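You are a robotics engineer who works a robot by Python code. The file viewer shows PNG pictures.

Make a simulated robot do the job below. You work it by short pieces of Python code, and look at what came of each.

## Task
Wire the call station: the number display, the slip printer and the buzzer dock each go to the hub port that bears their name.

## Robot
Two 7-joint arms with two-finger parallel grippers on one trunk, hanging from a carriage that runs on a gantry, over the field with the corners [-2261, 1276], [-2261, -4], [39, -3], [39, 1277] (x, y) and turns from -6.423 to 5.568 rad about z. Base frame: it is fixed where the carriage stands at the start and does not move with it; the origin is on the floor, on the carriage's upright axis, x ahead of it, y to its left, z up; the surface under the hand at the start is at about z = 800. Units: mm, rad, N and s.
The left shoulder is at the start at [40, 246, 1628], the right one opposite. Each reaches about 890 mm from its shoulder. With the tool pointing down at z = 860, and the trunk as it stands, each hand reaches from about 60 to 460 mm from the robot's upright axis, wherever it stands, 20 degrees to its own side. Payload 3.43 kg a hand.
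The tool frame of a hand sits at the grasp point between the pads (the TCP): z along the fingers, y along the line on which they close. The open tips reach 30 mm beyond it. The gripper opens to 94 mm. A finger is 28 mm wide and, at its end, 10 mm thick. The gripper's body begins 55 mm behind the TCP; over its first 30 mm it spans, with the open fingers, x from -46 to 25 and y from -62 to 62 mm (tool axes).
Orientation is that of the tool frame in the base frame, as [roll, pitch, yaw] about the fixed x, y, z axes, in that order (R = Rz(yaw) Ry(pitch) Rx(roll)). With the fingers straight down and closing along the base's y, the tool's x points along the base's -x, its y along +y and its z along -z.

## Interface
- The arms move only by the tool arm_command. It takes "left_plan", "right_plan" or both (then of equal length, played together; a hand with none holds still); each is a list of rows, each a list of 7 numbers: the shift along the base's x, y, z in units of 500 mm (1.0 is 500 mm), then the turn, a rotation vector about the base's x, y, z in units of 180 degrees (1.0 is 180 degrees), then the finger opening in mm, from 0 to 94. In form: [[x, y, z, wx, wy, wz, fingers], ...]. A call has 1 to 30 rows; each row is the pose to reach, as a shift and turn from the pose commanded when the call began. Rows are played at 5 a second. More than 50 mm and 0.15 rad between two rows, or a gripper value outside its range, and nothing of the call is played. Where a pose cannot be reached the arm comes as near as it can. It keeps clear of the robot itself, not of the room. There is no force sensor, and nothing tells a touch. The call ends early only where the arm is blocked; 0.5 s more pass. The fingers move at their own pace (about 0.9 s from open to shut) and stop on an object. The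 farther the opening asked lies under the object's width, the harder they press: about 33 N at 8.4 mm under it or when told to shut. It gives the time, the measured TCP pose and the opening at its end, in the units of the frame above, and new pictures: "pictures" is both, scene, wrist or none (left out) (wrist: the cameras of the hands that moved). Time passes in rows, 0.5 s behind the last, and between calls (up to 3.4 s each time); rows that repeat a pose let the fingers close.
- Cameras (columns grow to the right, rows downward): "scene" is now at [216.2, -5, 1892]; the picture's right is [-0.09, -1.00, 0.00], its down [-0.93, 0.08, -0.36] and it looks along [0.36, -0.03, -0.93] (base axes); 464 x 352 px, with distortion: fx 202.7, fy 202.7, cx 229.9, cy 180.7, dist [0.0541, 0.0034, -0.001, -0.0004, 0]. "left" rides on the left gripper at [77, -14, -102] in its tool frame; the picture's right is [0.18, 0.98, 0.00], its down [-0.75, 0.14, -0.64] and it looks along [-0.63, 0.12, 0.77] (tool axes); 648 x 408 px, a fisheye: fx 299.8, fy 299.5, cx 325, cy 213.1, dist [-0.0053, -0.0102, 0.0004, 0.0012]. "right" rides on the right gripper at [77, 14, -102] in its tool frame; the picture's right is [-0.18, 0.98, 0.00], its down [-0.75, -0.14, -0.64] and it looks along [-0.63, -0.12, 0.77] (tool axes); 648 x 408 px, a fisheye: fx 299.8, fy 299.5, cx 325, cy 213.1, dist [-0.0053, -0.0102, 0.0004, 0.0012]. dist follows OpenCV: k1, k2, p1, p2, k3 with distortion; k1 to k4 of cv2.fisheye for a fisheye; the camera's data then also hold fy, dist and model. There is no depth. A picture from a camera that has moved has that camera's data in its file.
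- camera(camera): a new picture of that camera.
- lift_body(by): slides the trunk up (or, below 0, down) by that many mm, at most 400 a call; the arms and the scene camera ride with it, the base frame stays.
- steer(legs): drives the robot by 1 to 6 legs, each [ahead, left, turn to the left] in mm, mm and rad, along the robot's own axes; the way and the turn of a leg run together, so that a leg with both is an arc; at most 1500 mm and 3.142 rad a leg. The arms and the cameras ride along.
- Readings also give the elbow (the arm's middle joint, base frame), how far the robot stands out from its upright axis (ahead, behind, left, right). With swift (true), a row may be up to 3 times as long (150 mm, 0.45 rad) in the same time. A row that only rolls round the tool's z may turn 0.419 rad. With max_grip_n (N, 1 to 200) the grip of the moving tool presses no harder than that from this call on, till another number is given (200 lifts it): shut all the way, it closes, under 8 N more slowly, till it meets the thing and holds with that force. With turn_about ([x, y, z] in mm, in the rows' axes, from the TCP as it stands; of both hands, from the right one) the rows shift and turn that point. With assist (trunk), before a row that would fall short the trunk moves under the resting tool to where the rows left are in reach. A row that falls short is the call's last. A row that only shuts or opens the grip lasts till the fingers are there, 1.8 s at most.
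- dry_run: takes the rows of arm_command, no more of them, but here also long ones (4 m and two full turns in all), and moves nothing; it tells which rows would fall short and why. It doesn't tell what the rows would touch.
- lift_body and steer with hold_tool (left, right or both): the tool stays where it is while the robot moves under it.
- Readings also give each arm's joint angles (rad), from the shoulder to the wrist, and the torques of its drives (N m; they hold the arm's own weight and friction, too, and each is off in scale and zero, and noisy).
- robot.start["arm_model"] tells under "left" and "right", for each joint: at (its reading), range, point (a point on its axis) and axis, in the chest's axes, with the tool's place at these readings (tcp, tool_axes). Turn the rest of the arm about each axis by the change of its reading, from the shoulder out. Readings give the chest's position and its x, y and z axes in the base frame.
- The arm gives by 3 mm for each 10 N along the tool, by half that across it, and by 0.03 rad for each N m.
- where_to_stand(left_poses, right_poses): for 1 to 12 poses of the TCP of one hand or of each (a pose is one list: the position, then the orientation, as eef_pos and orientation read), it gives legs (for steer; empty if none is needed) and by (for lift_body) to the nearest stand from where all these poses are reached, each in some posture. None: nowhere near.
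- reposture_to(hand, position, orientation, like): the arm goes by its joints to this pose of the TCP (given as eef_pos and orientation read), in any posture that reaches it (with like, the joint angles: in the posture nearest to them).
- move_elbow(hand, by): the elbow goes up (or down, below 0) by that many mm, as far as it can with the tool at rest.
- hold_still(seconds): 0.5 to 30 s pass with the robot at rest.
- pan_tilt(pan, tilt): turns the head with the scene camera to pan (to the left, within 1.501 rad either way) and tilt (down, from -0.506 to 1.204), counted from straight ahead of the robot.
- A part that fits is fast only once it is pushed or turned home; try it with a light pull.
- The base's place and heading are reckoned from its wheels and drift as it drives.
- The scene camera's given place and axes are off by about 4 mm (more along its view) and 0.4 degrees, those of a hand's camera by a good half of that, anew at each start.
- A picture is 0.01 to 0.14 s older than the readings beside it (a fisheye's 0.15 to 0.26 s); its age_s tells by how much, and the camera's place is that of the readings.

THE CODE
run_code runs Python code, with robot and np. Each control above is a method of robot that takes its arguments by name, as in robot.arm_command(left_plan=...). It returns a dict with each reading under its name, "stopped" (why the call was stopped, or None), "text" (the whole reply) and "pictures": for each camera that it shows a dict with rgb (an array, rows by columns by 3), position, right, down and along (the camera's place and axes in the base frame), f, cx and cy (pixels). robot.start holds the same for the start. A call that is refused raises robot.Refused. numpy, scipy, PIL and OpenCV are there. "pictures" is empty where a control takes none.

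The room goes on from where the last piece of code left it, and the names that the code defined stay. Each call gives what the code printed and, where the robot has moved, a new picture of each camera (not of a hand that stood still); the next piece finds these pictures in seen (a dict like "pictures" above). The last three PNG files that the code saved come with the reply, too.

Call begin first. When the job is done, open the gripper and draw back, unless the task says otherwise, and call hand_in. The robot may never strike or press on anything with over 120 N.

Request:
begin()

```text
The code runs in /workdir/runs/start0.
time_s: 0.0
left_eef_pos: [462.8, 19.6, 1162.8]
left_orientation: [3.141, 0.001, 3.141]
left_finger_gap: 93.8
left_joint angles: [0.244, -0.115, -0.51, 1.504, 0.101, -1.775, 0.422]
left_joint torques: [12.09, -7.35, -0.32, 8.8, -0.12, -0.1, 0.27]
left_elbow: [144.8, 192.0, 1310.1]
right_eef_pos: [445.5, -299.9, 1141.3]
right_orientation: [3.141, 0.001, 3.141]
right_finger_gap: 94.1
right_joint angles: [0.051, 0.005, 0.134, 1.719, -0.005, -1.77, -0.129]
right_joint torques: [16.85, 1.84, -0.02, 7.17, -0.05, -0.02, 0.03]
right_elbow: [87.6, -251.5, 1290.6]
trunk travel left (down, up): [-781.0, 0.0]
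robot x, y, heading: [-5.7, -2.3, 0.001]
stands out: [514.0, 94.0, 310.0, 362.0]
chest position: [-0.5, -0.5, 1628.0]
chest axes: [[1.0, 0.0, 0.0], [0.0, 1.0, 0.0], [0.0, 0.0, 1.0]]
head pan, tilt: [-0.091, 1.201]
at 0 s; pictures: scene, right, left
```

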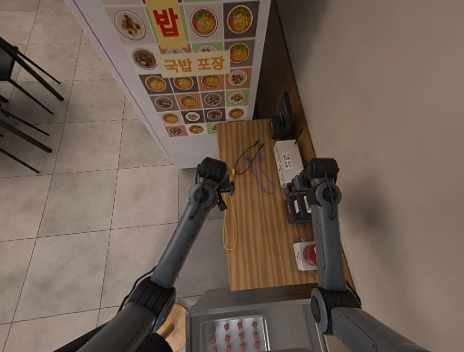

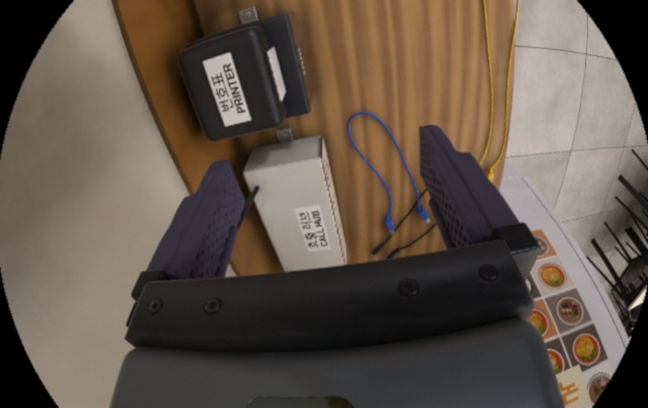

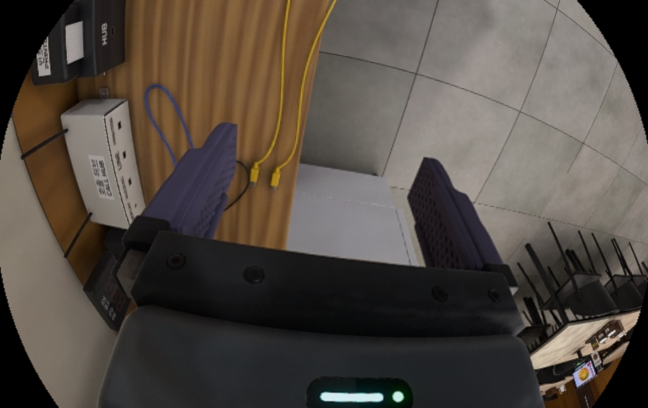

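```python
import numpy as np, cv2, json
from PIL import Image
s=robot.start
print(s.keys())
for k,v in s.items():
    if k not in('pictures',): print(k, v if k!='text' else '')
for k,p in s['pictures'].items():
    print(k,{a:(b if a!='rgb' else b.shape) for a,b in p.items()})
im=s['pictures']['scene']['rgb']
Image.fromarray(im[90:330,170:370]).resize((1000,1200),Image.LANCZOS).save('a.png')
```

```text
dict_keys(['stopped', 'text', 'time_s', 'left_eef_pos', 'left_orientation', 'left_finger_gap', 'left_joint angles', 'left_joint torques', 'left_elbow', 'right_eef_pos', 'right_orientation', 'right_finger_gap', 'right_joint angles', 'right_joint torques', 'right_elbow', 'trunk travel left (down, up)', 'robot x, y, heading', 'stands out', 'chest position', 'chest axes', 'head pan, tilt', 'pictures', 'arm_model'])
stopped None
text 
time_s 0.0
left_eef_pos [462.8, 19.6, 1162.8]
left_orientation [3.141, 0.001, 3.141]
left_finger_gap 93.8
left_joint angles [0.244, -0.115, -0.51, 1.504, 0.101, -1.775, 0.422]
left_joint torques [12.09, -7.35, -0.32, 8.8, -0.12, -0.1, 0.27]
left_elbow [144.8, 192.0, 1310.1]
right_eef_pos [445.5, -299.9, 1141.3]
right_orientation [3.141, 0.001, 3.141]
right_finger_gap 94.1
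right_joint angles [0.051, 0.005, 0.134, 1.719, -0.005, -1.77, -0.129]
right_joint torques [16.85, 1.84, -0.02, 7.17, -0.05, -0.02, 0.03]
right_elbow [87.6, -251.5, 1290.6]
trunk travel left (down, up) [-781.0, 0.0]
robot x, y, heading [-5.7, -2.3, 0.001]
stands out [514.0, 94.0, 310.0, 362.0]
chest position [-0.5, -0.5, 1628.0]
chest axes [[1.0, 0.0, 0.0], [0.0, 1.0, 0.0], [0.0, 0.0, 1.0]]
head pan, tilt [-0.091, 1.201]
arm_model {'left': {'at': [0.24417, -0.11519, -0.50929, 1.50517, 0.10105, -1.77483, 0.42185], 'range': [[-1.15192, 2.96706], [-0.40143, 2.56563], [-2.56563, 2.56563], [0.03491, 2.51327], [-1.46608, 1.46608], [-2.00713, 2.00713], [-3.00197, 3.00197]], 'point': [[40.0, 173.2, 0.0], [40.0, 246.2, 0.0], [64.4, 234.5, -98.0], [147.4, 192.1, -318.3], [393.1, 50.5, -291.8], [462.9, 19.2, -276.0], [462.9, 19.2, -331.0]], 'axis': [[0.0, -1.0, 0.0], [0.9704, 0.0, 0.2417], [-0.2401, 0.115, 0.9639], [-0.4974, -0.8673, -0.0204], [-0.1849, 0.083, 0.9793], [-0.4094, -0.9123, 0.0], [0.0, 0.0, 1.0]], 'slides': [False, False, False, False, False, False, False], 'tcp': [462.9, 19.2, -466.0], 'tool_axes': [[-1.0, 0.0, 0.0], [0.0, 1.0, 0.0], [0.0, 0.0, -1.0]]}, 'right': {'at': [0.05027, 0.00559, 0.13456, 1.71915, -0.00593, -1.76959, -0.12898], 'range': [[-1.15192, 2.96706], [-0.40143, 2.56563], [-2.56563, 2.56563], [0.03491, 2.51327], [-1.46608, 1.46608], [-2.00713, 2.00713], [-3.00197, 3.00197]], 'point': [[40.0, -173.2, 0.0], [40.0, -246.2, 0.0], [45.1, -246.8, -101.5], [88.0, -252.3, -336.8], [369.0, -290.4, -311.5], [445.0, -300.2, -296.1], [445.0, -300.2, -351.1]], 'axis': [[0.0, -1.0, 0.0], [-0.9987, 0.0, -0.0503], [0.0503, -0.0057, -0.9987], [-0.1343, -0.9909, -0.0011], [0.1959, -0.0254, -0.9803], [-0.1284, -0.9917, 0.0], [0.0, 0.0, -1.0]], 'slides': [False, False, False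, False, False, False, False], 'tcp': [445.0, -300.3, -486.1], 'tool_axes': [[-1.0, -0.0001, 0.0], [-0.0001, 1.0, 0.0], [0.0, 0.0, -1.0]]}}
scene {'position': array([ 216.2,   -5. , 1892. ]), 'right': array([-0.0906, -0.9959,  0.    ]), 'down': array([-0.9282,  0.0844, -0.3624]), 'along': array([ 0.3609, -0.0328, -0.932 ]), 'f': 202.7, 'cx': 229.9, 'cy': 180.7, 'fy': 202.7, 'dist': array([ 0.0541,  0.0034, -0.001 , -0.0004,  0.    ]), 'model': 'radial', 'age_s': 0.048, 'rgb': (352, 464, 3)}
right {'position': array([ 368.1, -285.2, 1244.6]), 'right': array([1.843e-01, 9.828e-01, 4.000e-04]), 'down': array([ 0.7533, -0.1415,  0.6422]), 'along': array([ 0.6314, -0.1181, -0.7665]), 'f': 299.8, 'cx': 325.0, 'cy': 213.1, 'fy': 299.5, 'dist': array([-0.0053, -0.0102,  0.0004,  0.0012]), 'model': 'fisheye', 'age_s': 0.203, 'rgb': (408, 648, 3)}
left {'position': array([ 385. ,    4.8, 1264.3]), 'right': array([-1.839e-01,  9.829e-01, -7.000e-04]), 'down': array([0.7537, 0.1415, 0.6418]), 'along': array([ 0.631 ,  0.1176, -0.7669]), 'f': 299.8, 'cx': 325.0, 'cy': 213.1, 'fy': 299.5, 'dist': array([-0.0053, -0.0102,  0.0004,  0.0012]), 'model': 'fisheye', 'age_s': 0.201, 'rgb': (408, 648, 3)}
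at 0 s; pictures: a.png
```

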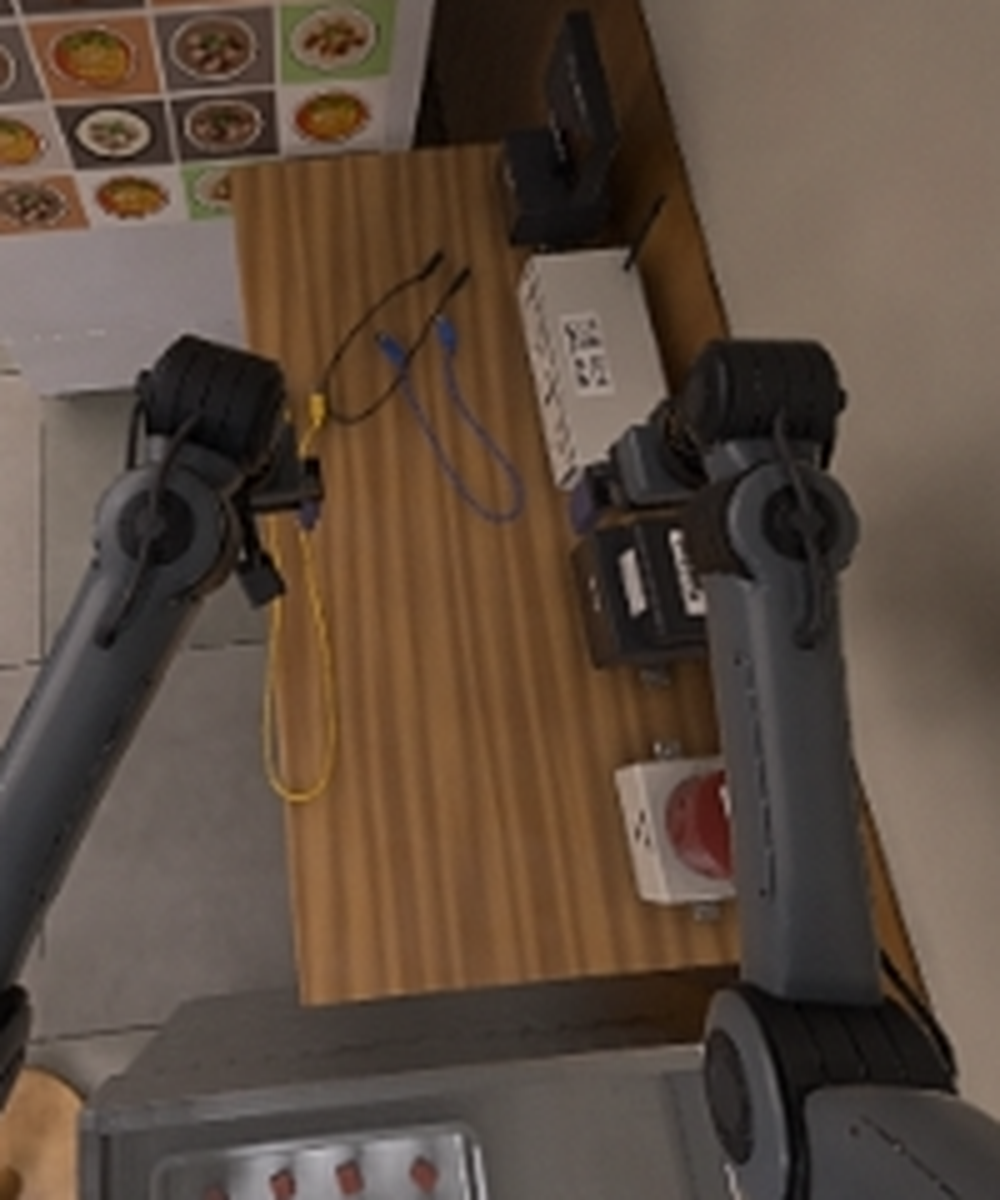

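```python
from scipy.spatial.transform import Rotation as Rot
from PIL import ImageDraw
np.set_printoptions(precision=3,suppress=True,linewidth=160)
def camR(p): return np.array([p['right'],p['down'],p['along']],float)
def proj(p,P):
    P=np.asarray(P,float); sh=P.shape[:-1]
    X=(P.reshape(-1,3)-p['position'])@camR(p).T
    d=p['dist']
    if p['model']=='fisheye':
        r=np.hypot(X[:,0],X[:,1]); th=np.arctan2(r,X[:,2])
        td=th*(1+d[0]*th**2+d[1]*th**4+d[2]*th**6+d[3]*th**8)
        k=td/np.maximum(r,1e-9); x=X[:,0]*k; y=X[:,1]*k
    else:
        z=np.maximum(X[:,2],1e-6); a=X[:,0]/z; b=X[:,1]/z; r2=a*a+b*b
        k=1+d[0]*r2+d[1]*r2**2+d[4]*r2**3
        x=a*k+2*d[2]*a*b+d[3]*(r2+2*a*a); y=b*k+d[2]*(r2+2*b*b)+2*d[3]*a*b
    return np.stack([p['f']*x+p['cx'],p['fy']*y+p['cy']],-1).reshape(sh+(2,))
def ray(p,uv):
    u,v=uv; x=(u-p['cx'])/p['f']; y=(v-p['cy'])/p['fy']; d=p['dist']
    if p['model']=='fisheye':
        td=np.hypot(x,y); th=td
        for _ in range(20): th=td/(1+d[0]*th**2+d[1]*th**4+d[2]*th**6+d[3]*th**8)
        k=np.sin(th)/max(td,1e-9); X=np.array([x*k,y*k,np.cos(th)])
    else:
        K=np.array([[p['f'],0,p['cx']],[0,p['fy'],p['cy']],[0,0,1]])
        a=cv2.undistortPoints(np.array([[[u,v]]],float),K,np.array(d))[0,0]; X=np.array([a[0],a[1],1.]);X/=np.linalg.norm(X)
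    return X@camR(p)
def onplane(p,uv,val=800,ax=2):
    r=ray(p,uv); o=np.array(p['position']); return o+r*(val-o[ax])/r[ax]
def tri(obs):
    A=np.zeros((3,3));b=np.zeros(3)
    for p,uv in obs:
        r=ray(p,uv);M=np.eye(3)-np.outer(r,r);A+=M;b+=M@p['position']
    X=np.linalg.solve(A,b)
    return X,[np.round(proj(p,X)-np.array(uv),1) for p,uv in obs]
def planeview(p,O,U,V,ur,vr,sc,grid=None,lab=None):
    # pixel (i,j): O+U*(u0+j/sc*sg)+V*(v0+i/sc*sg)
    us=np.linspace(ur[0],ur[1],int(abs(ur[1]-ur[0])*sc)+1); vs=np.linspace(vr[0],vr[1],int(abs(vr[1]-vr[0])*sc)+1)
    P=np.array(O,float)+us[None,:,None]*np.array(U,float)+vs[:,None,None]*np.array(V,float)
    uv=proj(p,P).astype(np.float32)
    im=cv2.remap(np.ascontiguousarray(p['rgb']),uv[...,0],uv[...,1],cv2.INTER_CUBIC)
    I=Image.fromarray(im)
    if grid:
        D=ImageDraw.Draw(I,'RGBA')
        for u in np.arange(np.ceil(min(ur)/grid)*grid,max(ur)+1e-6,grid):
            j=abs(u-ur[0])*sc; D.line([(j,0),(j,I.size[1])],fill=(0,255,255,50)); D.text((j+2,2),'%g'%u,fill=(255,255,0,255))
        for v in np.arange(np.ceil(min(vr)/grid)*grid,max(vr)+1e-6,grid):
            i=abs(v-vr[0])*sc; D.line([(0,i),(I.size[0],i)],fill=(0,255,255,50)); D.text((2,i+2),'%g'%v,fill=(255,255,0,255))
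    return I
def top(p,xr=(1050,50),yr=(150,-550),z=800,sc=1.2,grid=50):
    return planeview(p,[0,0,z],[0,1,0],[1,0,0],yr,xr,sc,grid)
def crop(p,box,k=4,grid=10,gain=1.0):
    x0,y0,x1,y1=box
    im=p['rgb'][y0:y1,x0:x1]
    if gain!=1.0: im=(255*(im/255.)**(1/gain)).astype(np.uint8)
    I=Image.fromarray(cv2.resize(im,None,fx=k,fy=k,interpolation=cv2.INTER_CUBIC))
    if grid:
        D=ImageDraw.Draw(I,'RGBA')
        for u in range(-(-x0//grid)*grid,x1,grid):
            j=(u-x0+.5)*k; D.line([(j,0),(j,8)],fill=(0,255,255,255)); D.text((j+2,8),str(u),fill=(255,255,0,255))
        for v in range(-(-y0//grid)*grid,y1,grid):
            i=(v-y0+.5)*k; D.line([(0,i),(8,i)],fill=(0,255,255,255)); D.text((10,i-5),str(v),fill=(255,255,0,255))
    return I
def hcat(L):
    W=sum(i.size[0] for i in L);H=max(i.size[1] for i in L);O=Image.new('RGB',(W,H));x=0
    for i in L:O.paste(i,(x,0));x+=i.size[0]
    return O
def vcat(L):
    H=sum(i.size[1] for i in L);W=max(i.size[0] for i in L);O=Image.new('RGB',(W,H));y=0
    for i in L:O.paste(i,(0,y));y+=i.size[1]
    return O
P0=s['pictures']
top(P0['scene']).save('a.png');top(P0['left']).save('b.png');top(P0['right']).save('c.png')
```

```text
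at 0 s; pictures: a.png, b.png, c.png
```

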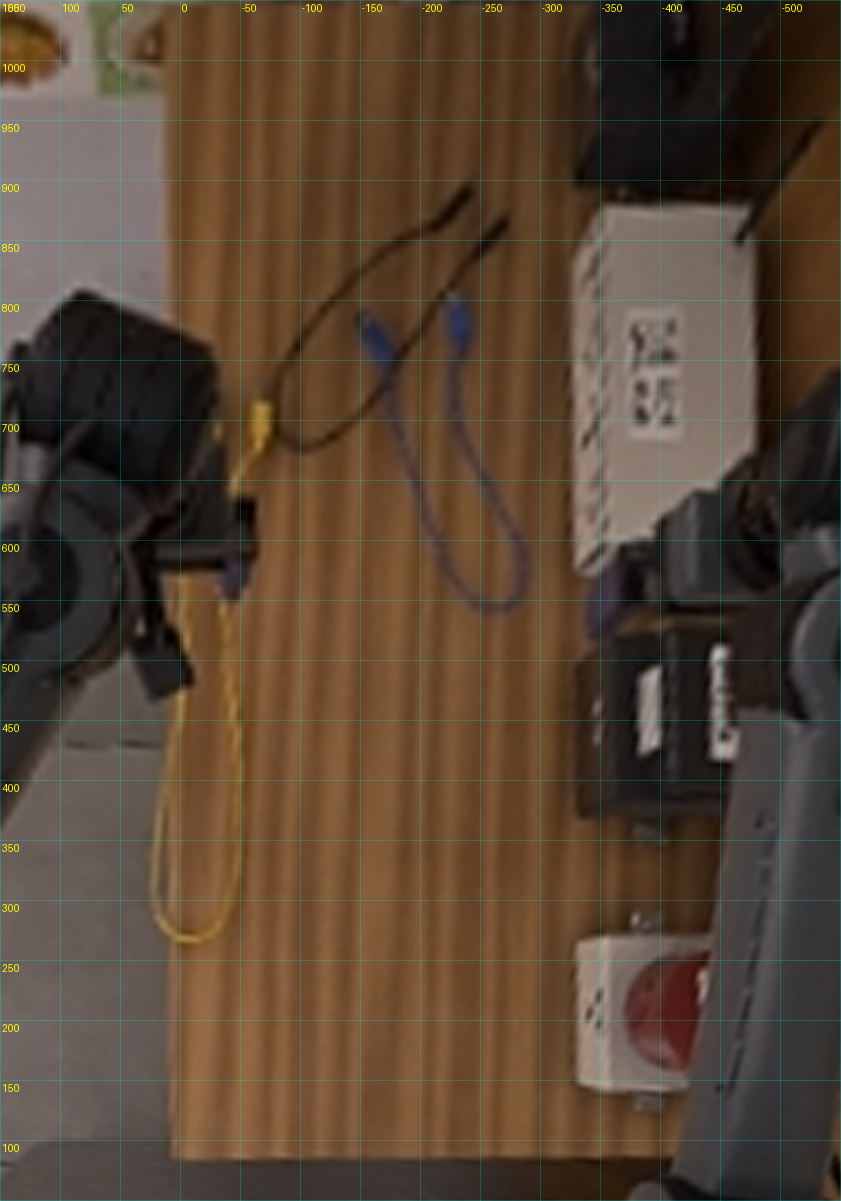

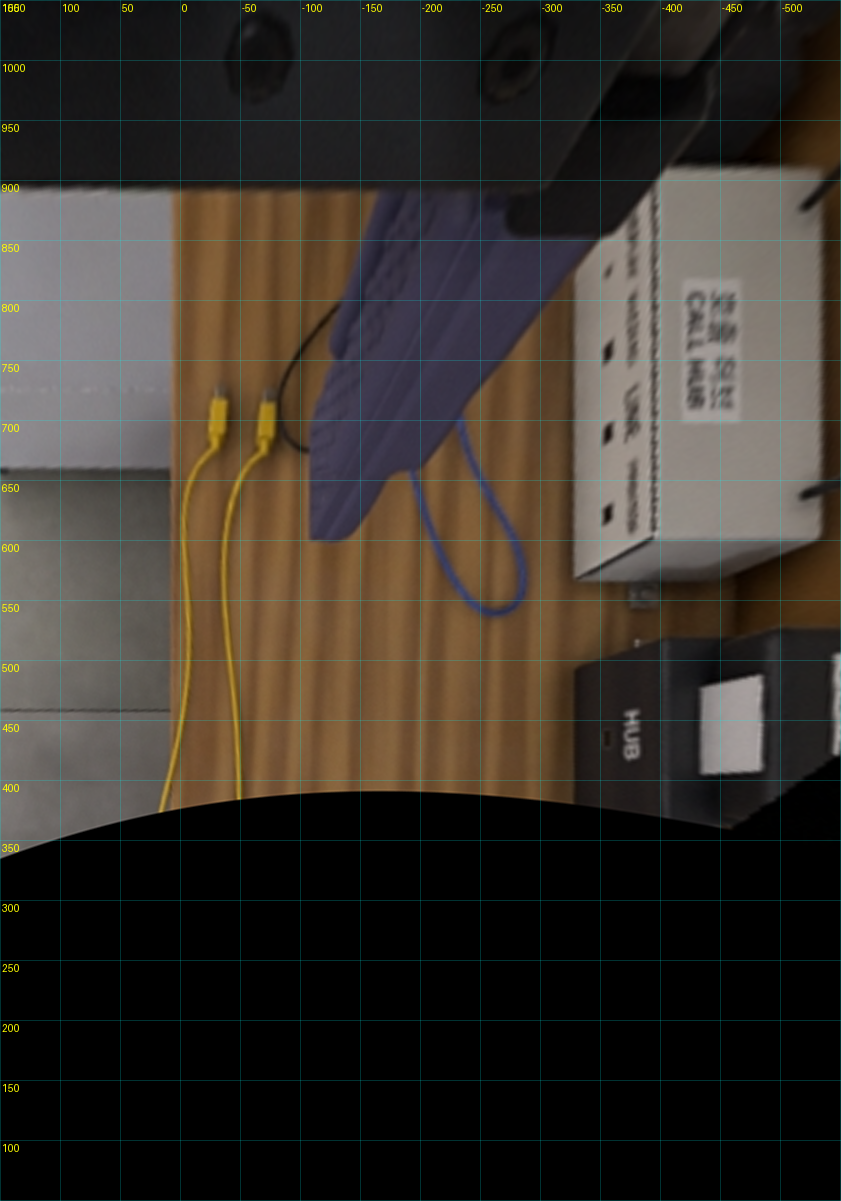

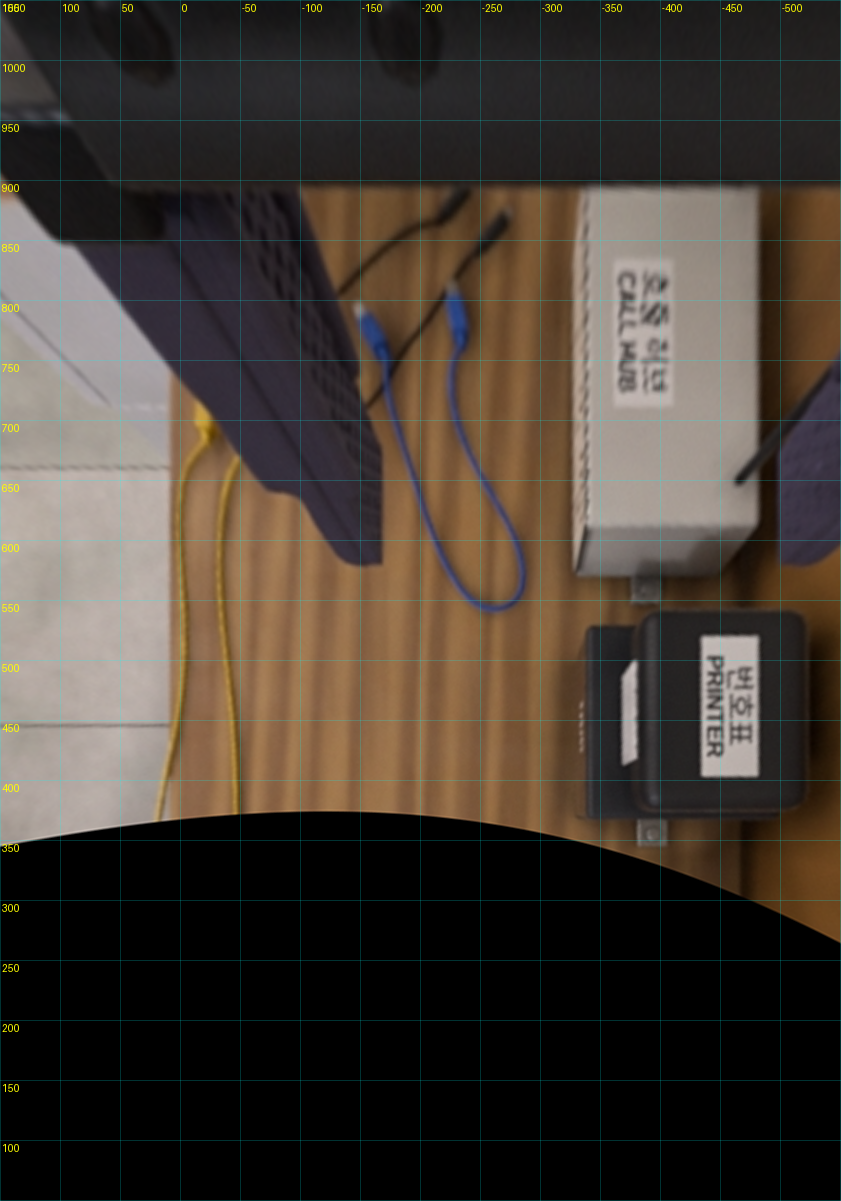

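```python
ims=[]
for pan,tilt in [(1.2,0.9),(0.0,0.5),(-1.2,0.9),(1.5,0.2)]:
    r=robot.pan_tilt(pan=pan,tilt=tilt); ims.append(Image.fromarray(r['pictures']['scene']['rgb']).resize((696,528),Image.LANCZOS))
vcat([hcat(ims[:2]),hcat(ims[2:])]).save('a.png')
r=robot.pan_tilt(pan=-0.2,tilt=1.1)
print(r['text'])
for poses in ([[960,-290,850,np.pi,0,np.pi/2]],[[960,-290,850,np.pi,0,np.pi/2],[620,-290,850,np.pi,0,np.pi/2]],[[210,-290,850,np.pi,0,np.pi/2],[760,-290,850,np.pi,0,np.pi/2]]):
    print(robot.where_to_stand(left_poses=poses)['text'])
    print(robot.where_to_stand(right_poses=poses)['text'])
```

```text
time_s: 10.4
left_eef_pos: [462.8, 19.6, 1162.8]
left_orientation: [3.141, 0.001, 3.141]
left_finger_gap: 93.8
left_joint angles: [0.244, -0.115, -0.51, 1.504, 0.101, -1.775, 0.422]
left_joint torques: [12.4, -7.33, 0.07, 8.77, -0.12, -0.09, 0.22]
left_elbow: [144.8, 192.0, 1310.1]
right_eef_pos: [445.5, -299.9, 1141.3]
right_orientation: [3.141, 0.001, 3.141]
right_finger_gap: 94.1
right_joint angles: [0.051, 0.005, 0.134, 1.719, -0.005, -1.77, -0.129]
right_joint torques: [16.81, 1.56, 0.03, 7.22, -0.04, -0.03, 0.03]
right_elbow: [87.6, -251.5, 1290.6]
trunk travel left (down, up): [-781.0, 0.0]
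robot x, y, heading: [-5.7, -2.3, 0.001]
stands out: [514.0, 94.0, 310.0, 362.0]
chest position: [-0.5, -0.5, 1628.0]
chest axes: [[1.0, 0.0, 0.0], [0.0, 1.0, 0.0], [0.0, 0.0, 1.0]]
head pan, tilt: [-0.199, 1.1]
legs: None
by: None
legs: None
by: None
legs: None
by: None
legs: None
by: None
legs: [[39.5, 0.0, 0.0], [0.0, 0.0, -1.571]]
by: -500.0
legs: [[39.5, 0.0, 0.0], [0.0, 0.0, 1.047]]
by: -400.0
at 10 s; pictures: scene, a.png
```

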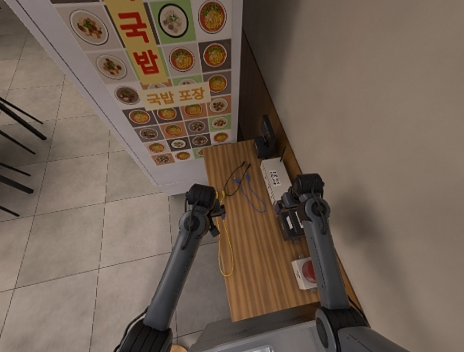

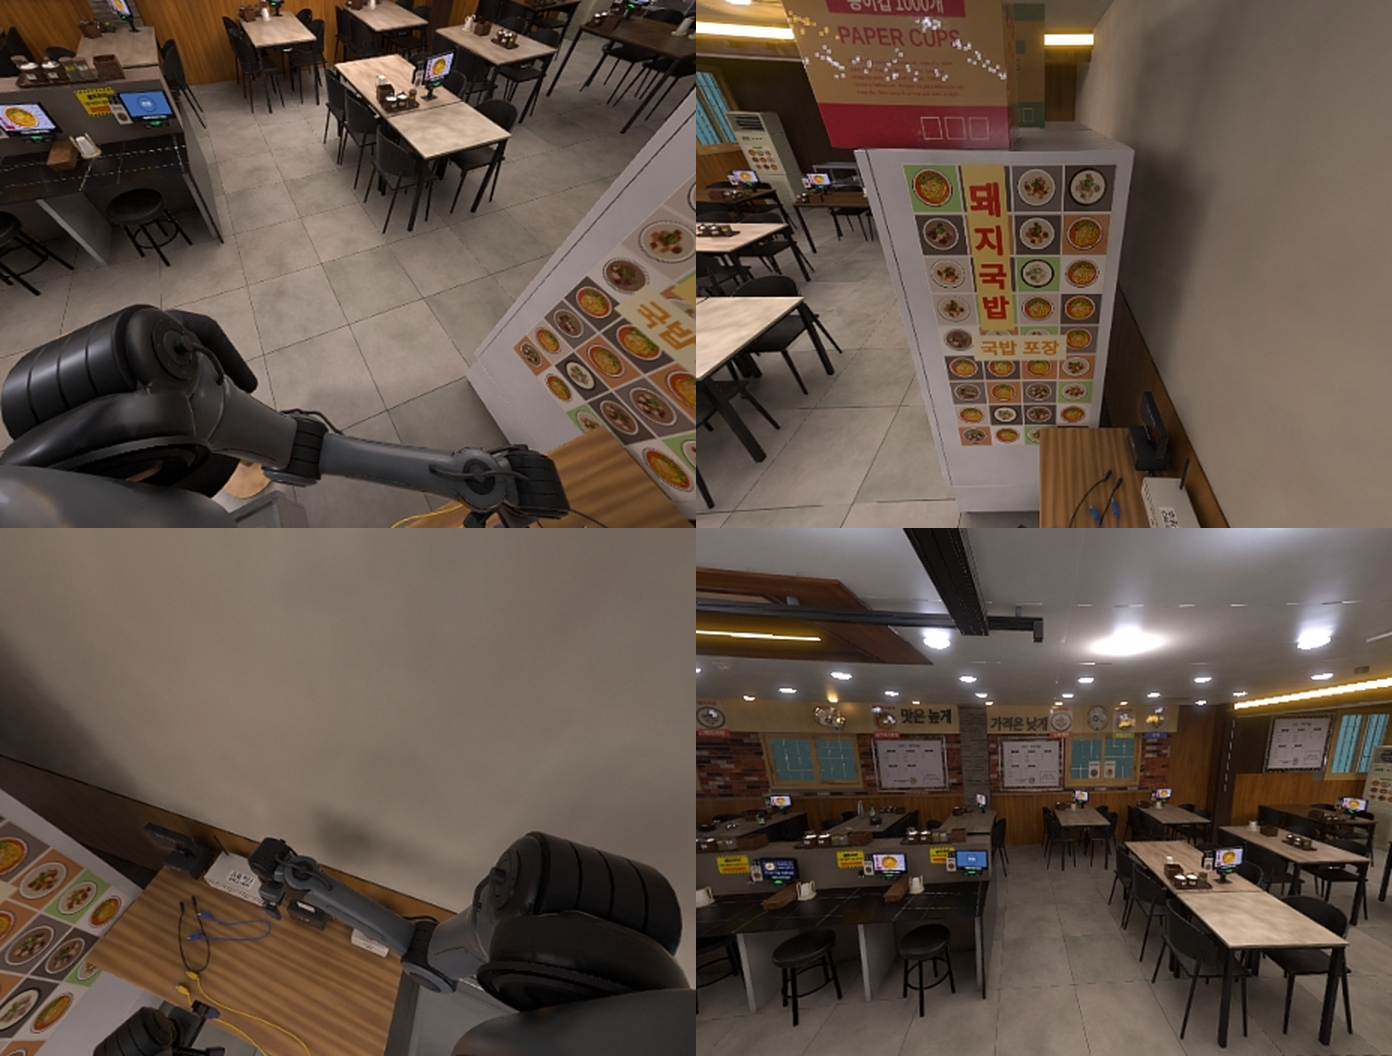

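```python
from scipy.optimize import least_squares
AM=s['arm_model']
def fk(hand,q,chest=np.zeros(3),Rc=np.eye(3),full=False):
    m=AM[hand]; R=np.eye(3); t=np.zeros(3); pts=[];axs=[]
    for i in range(7):
        p=np.array(m['point'][i]); a=np.array(m['axis'][i]); a=a/np.linalg.norm(a)
        pts.append(R@p+t); axs.append(R@a)
        Ri=Rot.from_rotvec(a*(q[i]-m['at'][i])).as_matrix()
        t=R@(p-Ri@p)+t; R=R@Ri
    tcp=R@np.array(m['tcp'])+t; Rt=R@np.array(m['tool_axes']).T
    if full: return chest+Rc@tcp,Rc@Rt,np.array([chest+Rc@p for p in pts]),np.array([Rc@a for a in axs])
    return chest+Rc@tcp,Rc@Rt
def Rz(a): return Rot.from_euler('z',a).as_matrix()
def Rx(a): return Rot.from_euler('x',a).as_matrix()
def Ry(a): return Rot.from_euler('y',a).as_matrix()
def eul(R): return Rot.from_matrix(R).as_euler('xyz')
def Reul(e): return Rot.from_euler('xyz',e).as_matrix()
def rv(R): return Rot.from_matrix(R).as_rotvec()
D=np.pi/180
def ik(hand,pos,R,chest,hd,q0=None,n=6,seed=0,marg=0.08):
    rng=np.random.default_rng(seed); rg=np.array(AM[hand]['range']); lo=rg[:,0]+marg; hi=rg[:,1]-marg
    Rc=Rz(hd); out=[]
    def f(q):
        p,Rt=fk(hand,q,np.array(chest,float),Rc)
        return np.r_[(p-pos),200*rv(Rt@R.T),0.3*(q-(lo+hi)/2)/(hi-lo)]
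    def J(q):
        p,Rt,pts,axs=fk(hand,q,np.array(chest,float),Rc,True)
        return np.vstack([np.cross(axs,p-pts).T,200*axs.T,np.diag(0.3/(hi-lo))])
    for k in range(n):
        x0=np.clip(q0,lo+1e-3,hi-1e-3) if (k==0 and q0 is not None) else rng.uniform(lo,hi)
        r=least_squares(f,x0,jac=J,bounds=(lo,hi),max_nfev=60)
        e=np.linalg.norm(r.fun[:6]); out.append((e,r.x))
    out.sort(key=lambda a:(a[0]>0.5, a[0] if a[0]>0.5 else 0))
    return out[0]
R0=Reul([np.pi,0,np.pi/2])   # tool down, tool x=+y
import time;t0=time.time()
for hand,hd in (('right',30),('right',60),('right',80),('left',-60),('left',-90)):
  for cz in (1230,1100):
    line=[]
    for (x,ty) in ((210,0),(430,0),(620,0),(760,0),(830,0),(830,-20),(960,-20),(960,-35)):
        R=Ry(ty*D)@R0
        e,q=ik(hand,np.array([x,-295,825.])-R[:,2]*22,R,[39,0,cz],hd*D,n=4)
        line.append('%d/%d:%.0f'%(x,ty,e))
    print(hand,hd,cz,line)
print(time.time()-t0, (Ry(-20*D)@R0)[:,2])
```

```text
right 30 1230 ['210/0:64', '430/0:0', '620/0:0', '760/0:0', '830/0:0', '830/-20:0', '960/-20:20', '960/-35:0']
right 30 1100 ['210/0:127', '430/0:22', '620/0:0', '760/0:0', '830/0:0', '830/-20:0', '960/-20:0', '960/-35:0']
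right 60 1230 ['210/0:27', '430/0:0', '620/0:0', '760/0:0', '830/0:0', '830/-20:0', '960/-20:7', '960/-35:0']
right 60 1100 ['210/0:66', '430/0:18', '620/0:0', '760/0:0', '830/0:0', '830/-20:0', '960/-20:0', '960/-35:0']
right 80 1230 ['210/0:11', '430/0:0', '620/0:0', '760/0:0', '830/0:0', '830/-20:0', '960/-20:0', '960/-35:0']
right 80 1100 ['210/0:14', '430/0:3', '620/0:0', '760/0:0', '830/0:0', '830/-20:0', '960/-20:0', '960/-35:0']
left -60 1230 ['210/0:0', '430/0:0', '620/0:14', '760/0:0', '830/0:22', '830/-20:0', '960/-20:48', '960/-35:18']
left -60 1100 ['210/0:0', '430/0:0', '620/0:0', '760/0:0', '830/0:19', '830/-20:0', '960/-20:30', '960/-35:1']
left -90 1230 ['210/0:20', '430/0:0', '620/0:0', '760/0:0', '830/0:0', '830/-20:0', '960/-20:0', '960/-35:0']
left -90 1100 ['210/0:47', '430/0:0', '620/0:0', '760/0:0', '830/0:0', '830/-20:0', '960/-20:0', '960/-35:0']
5.215264797210693 [ 0.342 -0.    -0.94 ]
at 10 s; pictures: none, as the robot has not moved
```

```python
ST=dict(r); GR={'left':94,'right':94}; LOG=[]
def upd(r):
    global ST
    ST=dict(r)
    if r.get('stopped'): print('STOPPED:',r['stopped'])
    return r
def pose(h): return np.array(ST[h+'_eef_pos'],float),Reul(ST[h+'_orientation'])
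def rows_rel(dp,w,g,step=35,astep=0.11,n=None):
    dp=np.array(dp,float);w=np.array(w,float)
    if n is None: n=max(1,int(np.ceil(max(np.linalg.norm(dp)/step,np.linalg.norm(w)/astep))))
    return [list(dp*(i/n)/500)+list(w*(i/n)/np.pi)+[float(g)] for i in range(1,n+1)]
def rel(h,dp=(0,0,0),w=(0,0,0),g=None,step=35,astep=0.11,pics='none',hold=0,**kw):
    if g is not None: GR[h]=g
    dp=np.array(dp,float);w=np.array(w,float)
    n=max(1,int(np.ceil(max(np.linalg.norm(dp)/step,np.linalg.norm(w)/astep))))
    k=int(np.ceil((n+hold)/30)); 
    for j in range(k):
        rows=rows_rel(dp/k,w/k,GR[h],step,astep)
        if j==k-1: rows+= [rows[-1]]*min(hold,30-len(rows))
        r=upd(robot.arm_command(**{h+'_plan':rows},pictures=pics if j==k-1 else 'none',**kw))
        if r.get('stopped'): break
    return r
def mv(h,pos=None,R=None,g=None,**kw):
    p0,Rc=pose(h)
    pos=p0 if pos is None else np.array(pos,float); R=Rc if R is None else R
    r=rel(h,pos-p0,rv(R@Rc.T),g,**kw)
    p1,R1=pose(h); e=pos-p1; ew=rv(R@R1.T)
    if np.linalg.norm(e)>3 or np.linalg.norm(ew)>0.03: print('mv err',e,ew)
    return r
def dry(h,pos,R):
    p0,Rc=pose(h)
    rows=rows_rel(np.array(pos)-p0,rv(R@Rc.T),GR[h]); 
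    if len(rows)>30: rows=rows_rel(np.array(pos)-p0,rv(R@Rc.T),GR[h],n=30)
    return robot.dry_run(**{h+'_plan':rows})['text']
def cam(c):
    r=robot.camera(camera=c); return r['pictures'][c]
def info(h='right'):
    p,R=pose(h); print(h,p,'eul',np.round(eul(R)/D,1),'gap',ST[h+'_finger_gap'],'q',ST[h+'_joint angles'],'elb',ST[h+'_elbow'],'chest',ST['chest position'],'t',ST['time_s'])
def sv(p,name,k=2,gain=1.0): crop(p,(0,0,p['rgb'].shape[1],p['rgb'].shape[0]),k,50,gain).save(name)
Rb=Ry(25*D)@Reul([np.pi,0,0])
print(Rb)
print(dry('left',[440,100,1200],Reul([np.pi,0,np.pi/2])))
mv('left',[440,100,1200],Reul([np.pi,0,np.pi/2])); info('left')
print(dry('left',[440,130,1200],Reul([np.pi,0,0.1])))
```

```text
[[ 0.906  0.    -0.423]
 [ 0.    -1.    -0.   ]
 [-0.423  0.    -0.906]]
left hand would fall short: row 5, 6, 7, 8, 9, 10, 11, 12, 13, 14, 15 (row 5: the arm would meet the robot's body; short by 6.0 mm and 0.105 rad; another posture of the arm reaches the last pose; with assist the robot looks for a place from which the rows are in reach)
mv err [-17.4  59.5  28.4] [-0.002 -0.002 -1.141]
left [ 457.4   40.5 1171.6] eul [-180.    -0.2  155.4] gap 93.8 q [0.192, -0.166, -0.314, 1.571, -0.377, -1.827, 0.278] elb [134.0, 183.0, 1305.6] chest [-0.5, -0.5, 1627.8] t 12.2
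left hand would fall short: row 1, 2, 3, 4, 5, 6, 7, 8, 9, 10, 11, 12, 13, 14, 15, 16, 17, 18, 19, 20, 21, 22, 23, 24 (row 1: the arm would meet the robot's body; short by 4.0 mm and 0.105 rad; another posture of the arm reaches the last pose; with assist the robot looks for a place from which the rows are in reach)
at 12 s; pictures: scene, left
```

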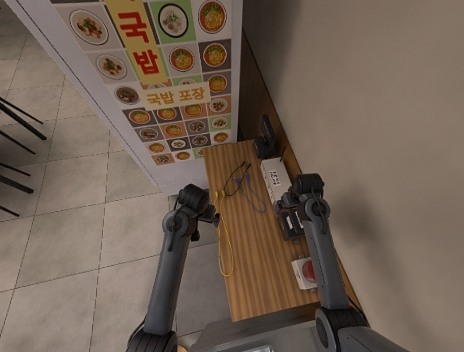

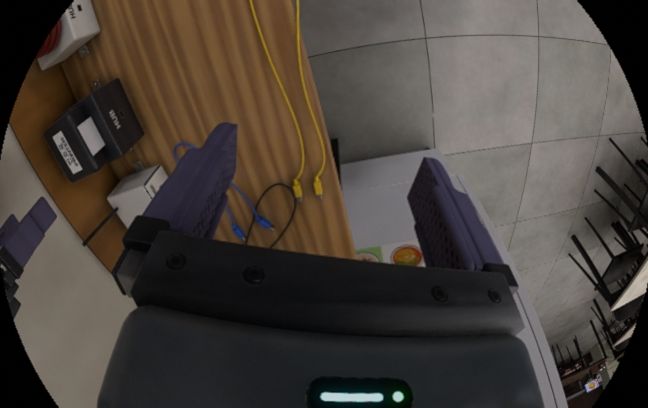

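```python
def mvs(h,pos=None,R=None,**kw):
    p0,Rc=pose(h)
    pos=p0 if pos is None else np.array(pos,float); R=Rc if R is None else R
    t=dry(h,pos,R)
    if 'short' in t: raise RuntimeError(t)
    return mv(h,pos,R,**kw)
Rd=Reul([np.pi,0,np.pi])
print(dry('left',[600,200,1450],Ry(-50*D)@Rd))
mvs('left',[600,200,1450],Ry(-50*D)@Rd); info('left')
mvs('right',[560,-250,1400],Ry(-40*D)@Rd); info('right')
r=upd(robot.steer(legs=[[42,4,0],[0,0,1.0]]))
print(r['text'])
```

```text
every row is in reach
left [ 601.1  202.5 1449.5] eul [-179.9   50.2 -179.6] gap 93.8 q [0.393, 0.07, -0.108, 2.033, -0.262, -1.545, 0.394] elb [198.8, 264.7, 1326.8] chest [-0.6, -0.6, 1627.8] t 14.8
right [ 560.2 -249.1 1400.6] eul [-180.    40.   179.9] gap 94.1 q [0.279, 0.003, 0.003, 2.087, 0.017, -1.669, -0.017] elb [161.9, -246.4, 1310.3] chest [-0.6, -0.6, 1627.8] t 17.0
time_s: 20.2
left_eef_pos: [191.8, 619.1, 1450.5]
left_orientation: [-3.14, 0.876, -2.13]
left_finger_gap: 93.8
left_joint angles: [0.391, 0.068, -0.108, 2.033, -0.262, -1.541, 0.394]
left_joint torques: [15.08, -0.26, 0.4, 7.05, 0.33, 0.57, 0.29]
left_elbow: [-78.1, 313.4, 1328.9]
right_eef_pos: [550.4, 342.2, 1400.2]
right_orientation: [-3.14, 0.698, -2.14]
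right_finger_gap: 94.1
right_joint angles: [0.278, 0.005, 0.002, 2.087, 0.017, -1.667, -0.016]
right_joint torques: [20.75, -0.49, 0.54, 6.25, -0.09, 0.69, -0.02]
right_elbow: [334.1, 10.3, 1312.7]
trunk travel left (down, up): [-781.0, 0.0]
robot x, y, heading: [38.8, 2.4, 1.001]
stands out: [633.0, 94.0, 321.0, 311.0]
chest position: [38.7, 4.2, 1628.5]
chest axes: [[0.5372, 0.8435, 0.0], [-0.8435, 0.5372, 0.0001], [0.0001, -0.0001, 1.0]]
head pan, tilt: [-0.199, 1.1]
at 20 s; pictures: scene, right, left
```

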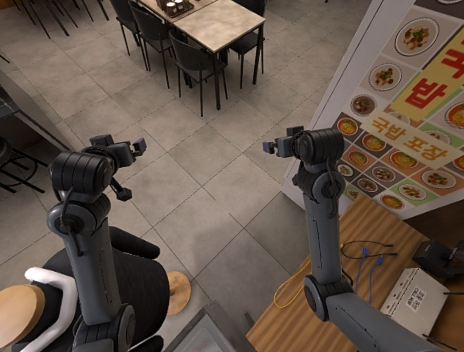

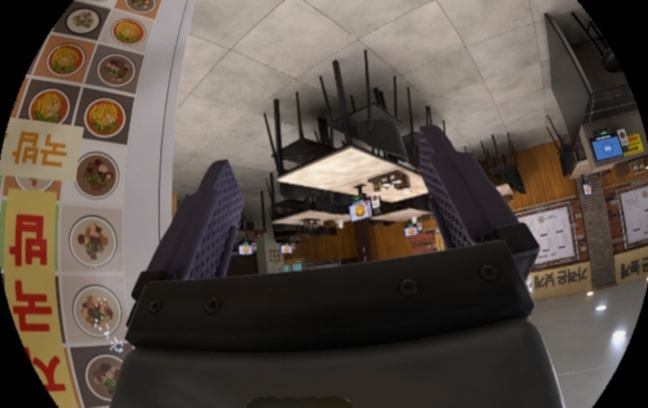

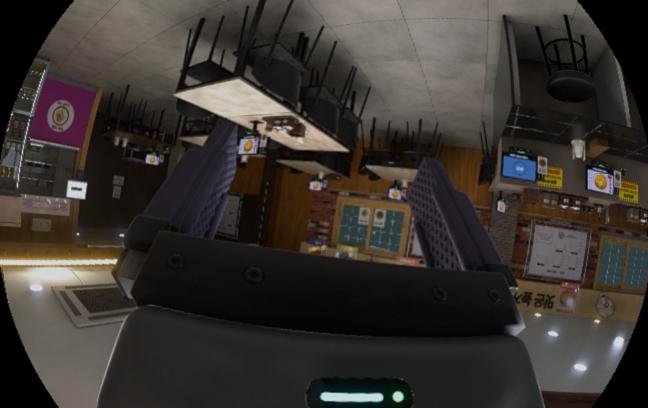

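```python
PM=[]
for pan,tilt in [(0.6,1.2),(1.45,1.2),(-1.4,1.2)]:
    r=upd(robot.pan_tilt(pan=pan,tilt=tilt)); PM.append(r['pictures']['scene']); print(PM[-1]['position'])
hcat([crop(p,(0,0,464,352),2,50) for p in PM[:2]]).save('a.png')
sv(PM[2],'b.png')
```

```text
[ 123.7  195.1 1891.7]
[  82.1  174.7 1891.7]
[ 177.4  117.2 1891.7]
at 26 s; pictures: scene, a.png, b.png
```

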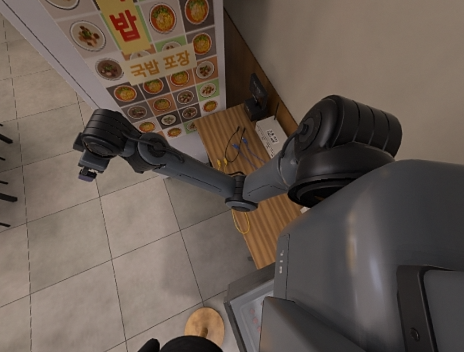

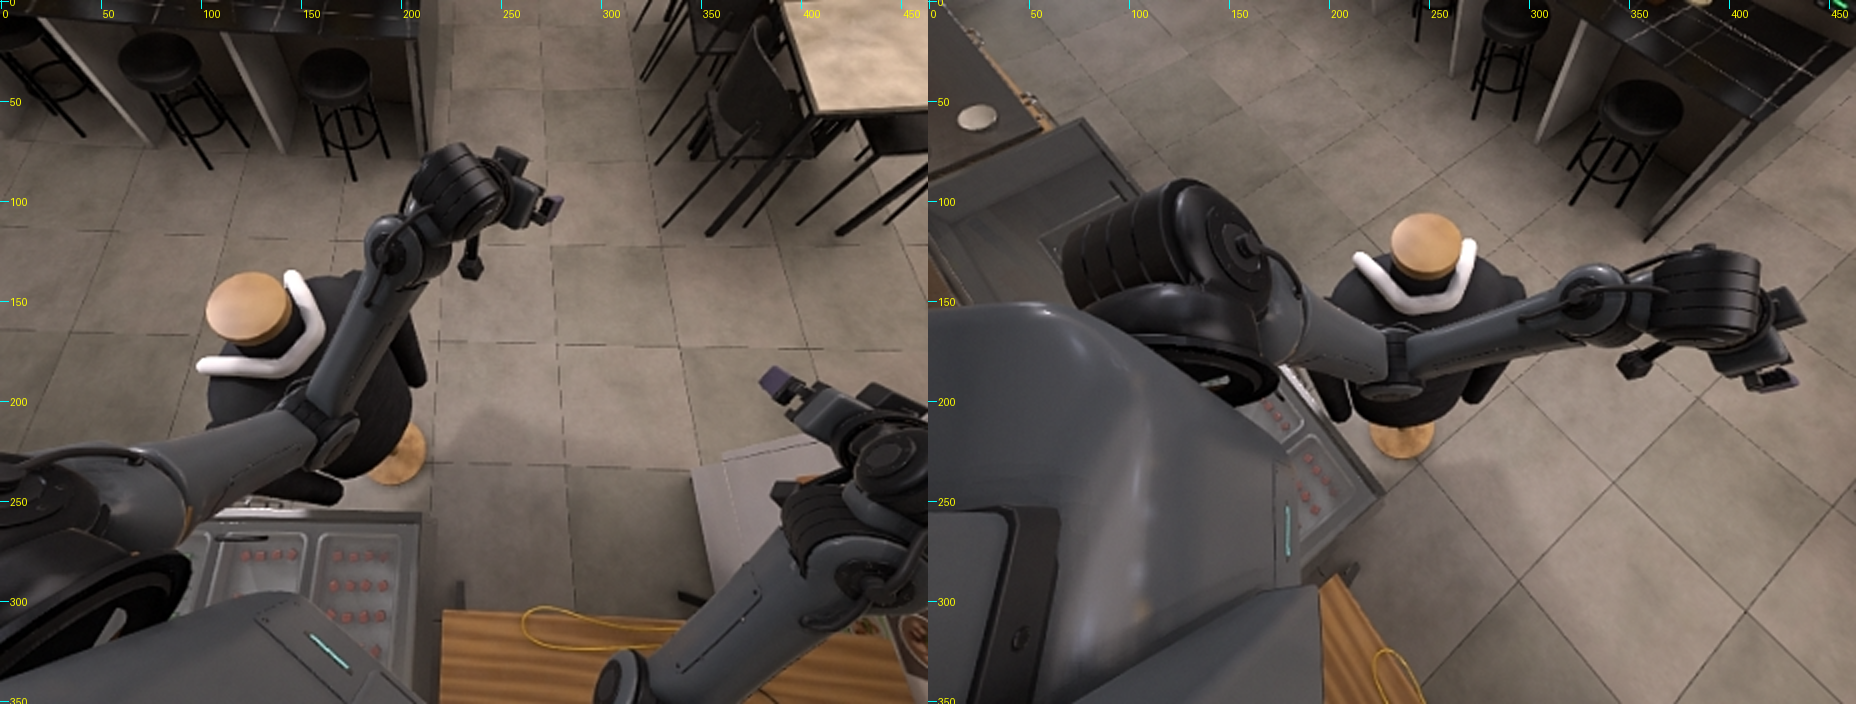

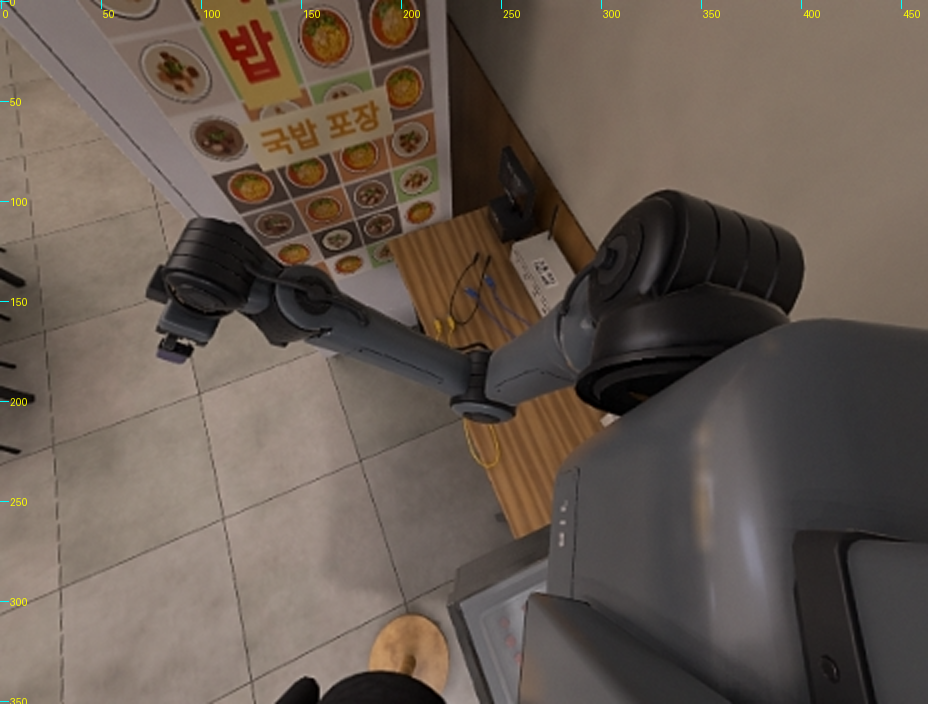

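```python
b=onplane(PM[2],(204,328),15); print('foot',b, onplane(PM[1],(237,213),15))
for z in (1200,1300,1400,1500): print(z,onplane(PM[1],(249,120),z),onplane(PM[0],(124,153),z))
print(tri([(PM[1],(249,120)),(PM[0],(124,153))]))
print('collar',tri([(PM[1],(270,122)),(PM[0],(146,137))]),tri([(PM[1],(215,129)),(PM[0],(101,182))]))
print('hands',tri([(PM[1],(272,200)),(PM[0],(210,191))]),tri([(PM[1],(208,208)),(PM[0],(169,246))]))
print('counter corner',tri([(PM[1],(227,246)),(PM[0],(211,256)),(PM[2],(224,302)),(P0['scene'],(187,310))]))
```

```text
foot [-182.877  479.877   15.   ] [-186.012  482.194   15.   ]
1200 [-280.439  576.089 1200.   ] [-290.526  562.025 1200.   ]
1300 [-228.027  518.06  1300.   ] [-230.641  508.979 1300.   ]
1400 [-175.614  460.03  1400.   ] [-170.756  455.932 1400.   ]
1500 [-123.201  402.001 1500.   ] [-110.87   402.885 1500.   ]
(array([-167.416,  452.176, 1410.38 ]), [array([0.2, 1. ]), array([-1. , -0.6])])
collar (array([-178.556,  578.355, 1288.057]), [array([ 0.6, -0. ]), array([-0.5,  0.4])]) (array([-254.629,  392.35 , 1333.293]), [array([ 0.6, -0.4]), array([-0.3,  0.8])])
hands (array([  4.089, 525.784, 875.027]), [array([0.6, 0.5]), array([-0.8,  0.1])]) (array([-198.993,  251.37 ,  774.983]), [array([0.5, 0.4]), array([-0.7,  0.1])])
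counter corner (array([ 26.364, 207.549, 806.621]), [array([0.9, 0. ]), array([-0.6,  0.3]), array([ 0.4, -0.9]), array([-0.2,  0.8])])
at 26 s; pictures: none, as the robot has not moved
```

```python
r=upd(robot.steer(legs=[[0,0,-1.0]])); print(ST['robot x, y, heading'],ST['stands out']); info('left');info('right')
def chest(): return np.array(ST['chest position']),np.array(ST['chest axes']).T
def fkq(h,q):
    c,Rc=chest(); return fk(h,np.array(q),c,Rc,True)
print(fkq('left',ST['left_joint angles'])[0],fkq('right',ST['right_joint angles'])[0])
for h,q in (('right',[0.2,1.1,0,1.9,0,-0.8,0]),('right',[0.2,1.1,-0.9,1.9,0,-0.8,0]),('right',[0.2,1.1,0.9,1.9,0,-0.8,0]),('right',[0.0,1.2,-1.2,1.6,0,-1.3,0]),('left',[0.2,0.6,0.9,1.7,0,-1.3,0]),('left',[0.2,0.6,-0.9,1.7,0,-1.3,0])):
    p,R,pts,ax=fk(h,np.array(q),full=True); print(h,q,'elb',pts[3],'j5',pts[4],'j6',pts[5],'tcp',p,'z',R[:,2],'x',R[:,0])
```

```text
[38.3, 4.9, 0.012] [633.0, 94.0, 322.0, 312.0]
left [ 636.8  214.2 1449.9] eul [ 180.    50.2 -178.9] gap 93.8 q [0.391, 0.072, -0.11, 2.033, -0.262, -1.543, 0.396] elb [237.3, 273.8, 1325.7] chest [38.8, 4.2, 1628.5] t 29.2
right [ 602.  -238.3 1401.8] eul [ 180.    40.  -179.5] gap 94.1 q [0.278, 0.002, 0.003, 2.087, 0.017, -1.667, -0.019] elb [207.1, -240.3, 1313.4] chest [38.8, 4.2, 1628.5] t 29.2
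[ 636.795  213.616 1449.831] [ 602.484 -237.959 1401.372]
right [0.2, 1.1, 0, 1.9, 0, -0.8, 0] elb [ 101.189 -548.16  -144.399] j5 [ 367.954 -492.983  -61.665] j6 [ 438.195 -470.485  -35.796] tcp [ 611.887 -547.361  -40.401] z [ 0.914 -0.404 -0.025] x [-0.364 -0.794 -0.486]
right [0.2, 1.1, -0.9, 1.9, 0, -0.8, 0] elb [  93.886 -537.055 -168.149] j5 [ 296.149 -383.163 -296.445] j6 [ 349.179 -334.392 -326.75 ] tcp [ 483.637 -351.109 -459.948] z [ 0.707 -0.088 -0.701] x [-0.259 -0.955 -0.142]
right [0.2, 1.1, 0.9, 1.9, 0, -0.8, 0] elb [  85.281 -559.283 -125.321] j5 [ 210.443 -602.822  126.654] j6 [ 243.018 -606.612  197.603] tcp [ 330.378 -743.621  296.076] z [ 0.46  -0.721  0.518] x [-0.133 -0.633 -0.763]
right [0.0, 1.2, -1.2, 1.6, 0, -1.3, 0] elb [  51.286 -551.442 -149.914] j5 [ 154.124 -477.049 -404.753] j6 [ 182.395 -448.585 -471.833] tcp [ 202.808 -598.845 -586.311] z [ 0.107 -0.791 -0.603] x [-0.346 -0.598  0.723]
left [0.2, 0.6, 0.9, 1.7, 0, -1.3, 0] elb [ 111.823  457.699 -256.682] j5 [259.449 638.669 -93.656] j6 [298.182 683.095 -42.397] tcp [ 365.449  829.728 -142.766] z [ 0.354  0.772 -0.528] x [-0.417 -0.376 -0.828]
left [0.2, 0.6, -0.9, 1.7, 0, -1.3, 0] elb [ 117.33   417.287 -283.771] j5 [ 314.881  230.036 -367.625] j6 [ 367.243  174.295 -383.516] tcp [ 447.498  225.269 -548.018] z [ 0.422  0.268 -0.866] x [-0.578  0.815 -0.029]
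at 29 s; pictures: scene, right, left
```

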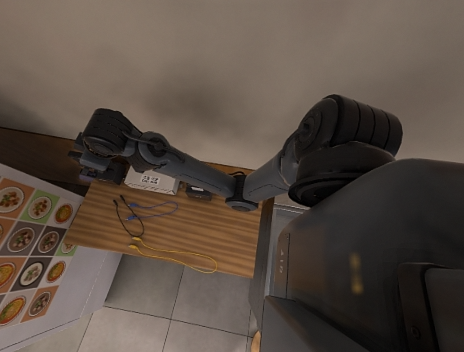

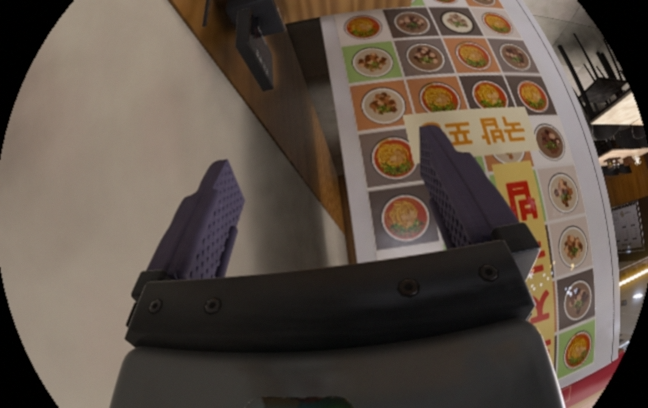

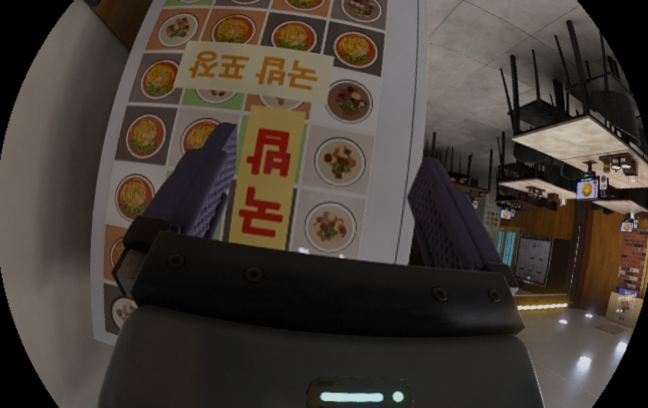

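```python
tR=([370,-90,1090],Rz(25*D)@Rd)
tL=([300,560,1150],Rz(40*D)@Rd)
print(dry('right',*tR)); print(dry('left',*tL))
mvs('left',*tL); info('left')
mvs('right',*tR); info('right'); print(ST['stands out'])
for h in ('left','right'): print(fkq(h,ST[h+'_joint angles'])[2][3:6])
```

```text
every row is in reach
left hand would fall short: row 10, 11, 12, 13, 14, 15, 16, 17 (row 10: the arm would meet the robot's body; short by 11.0 mm and 0.017 rad; another posture of the arm reaches the last pose; with assist the robot looks for a place from which the rows are in reach)
Traceback (most recent call last):
  File "code10", line 5, in <module>
    mvs('left',*tL); info('left')
    ~~~^^^^^^^^^^^^
  File "code6", line 6, in mvs
    if 'short' in t: raise RuntimeError(t)
                     ^^^^^^^^^^^^^^^^^^^^^
RuntimeError: left hand would fall short: row 10, 11, 12, 13, 14, 15, 16, 17 (row 10: the arm would meet the robot's body; short by 11.0 mm and 0.017 rad; another posture of the arm reaches the last pose; with assist the robot looks for a place from which the rows are in reach)
at 29 s; pictures: scene
```

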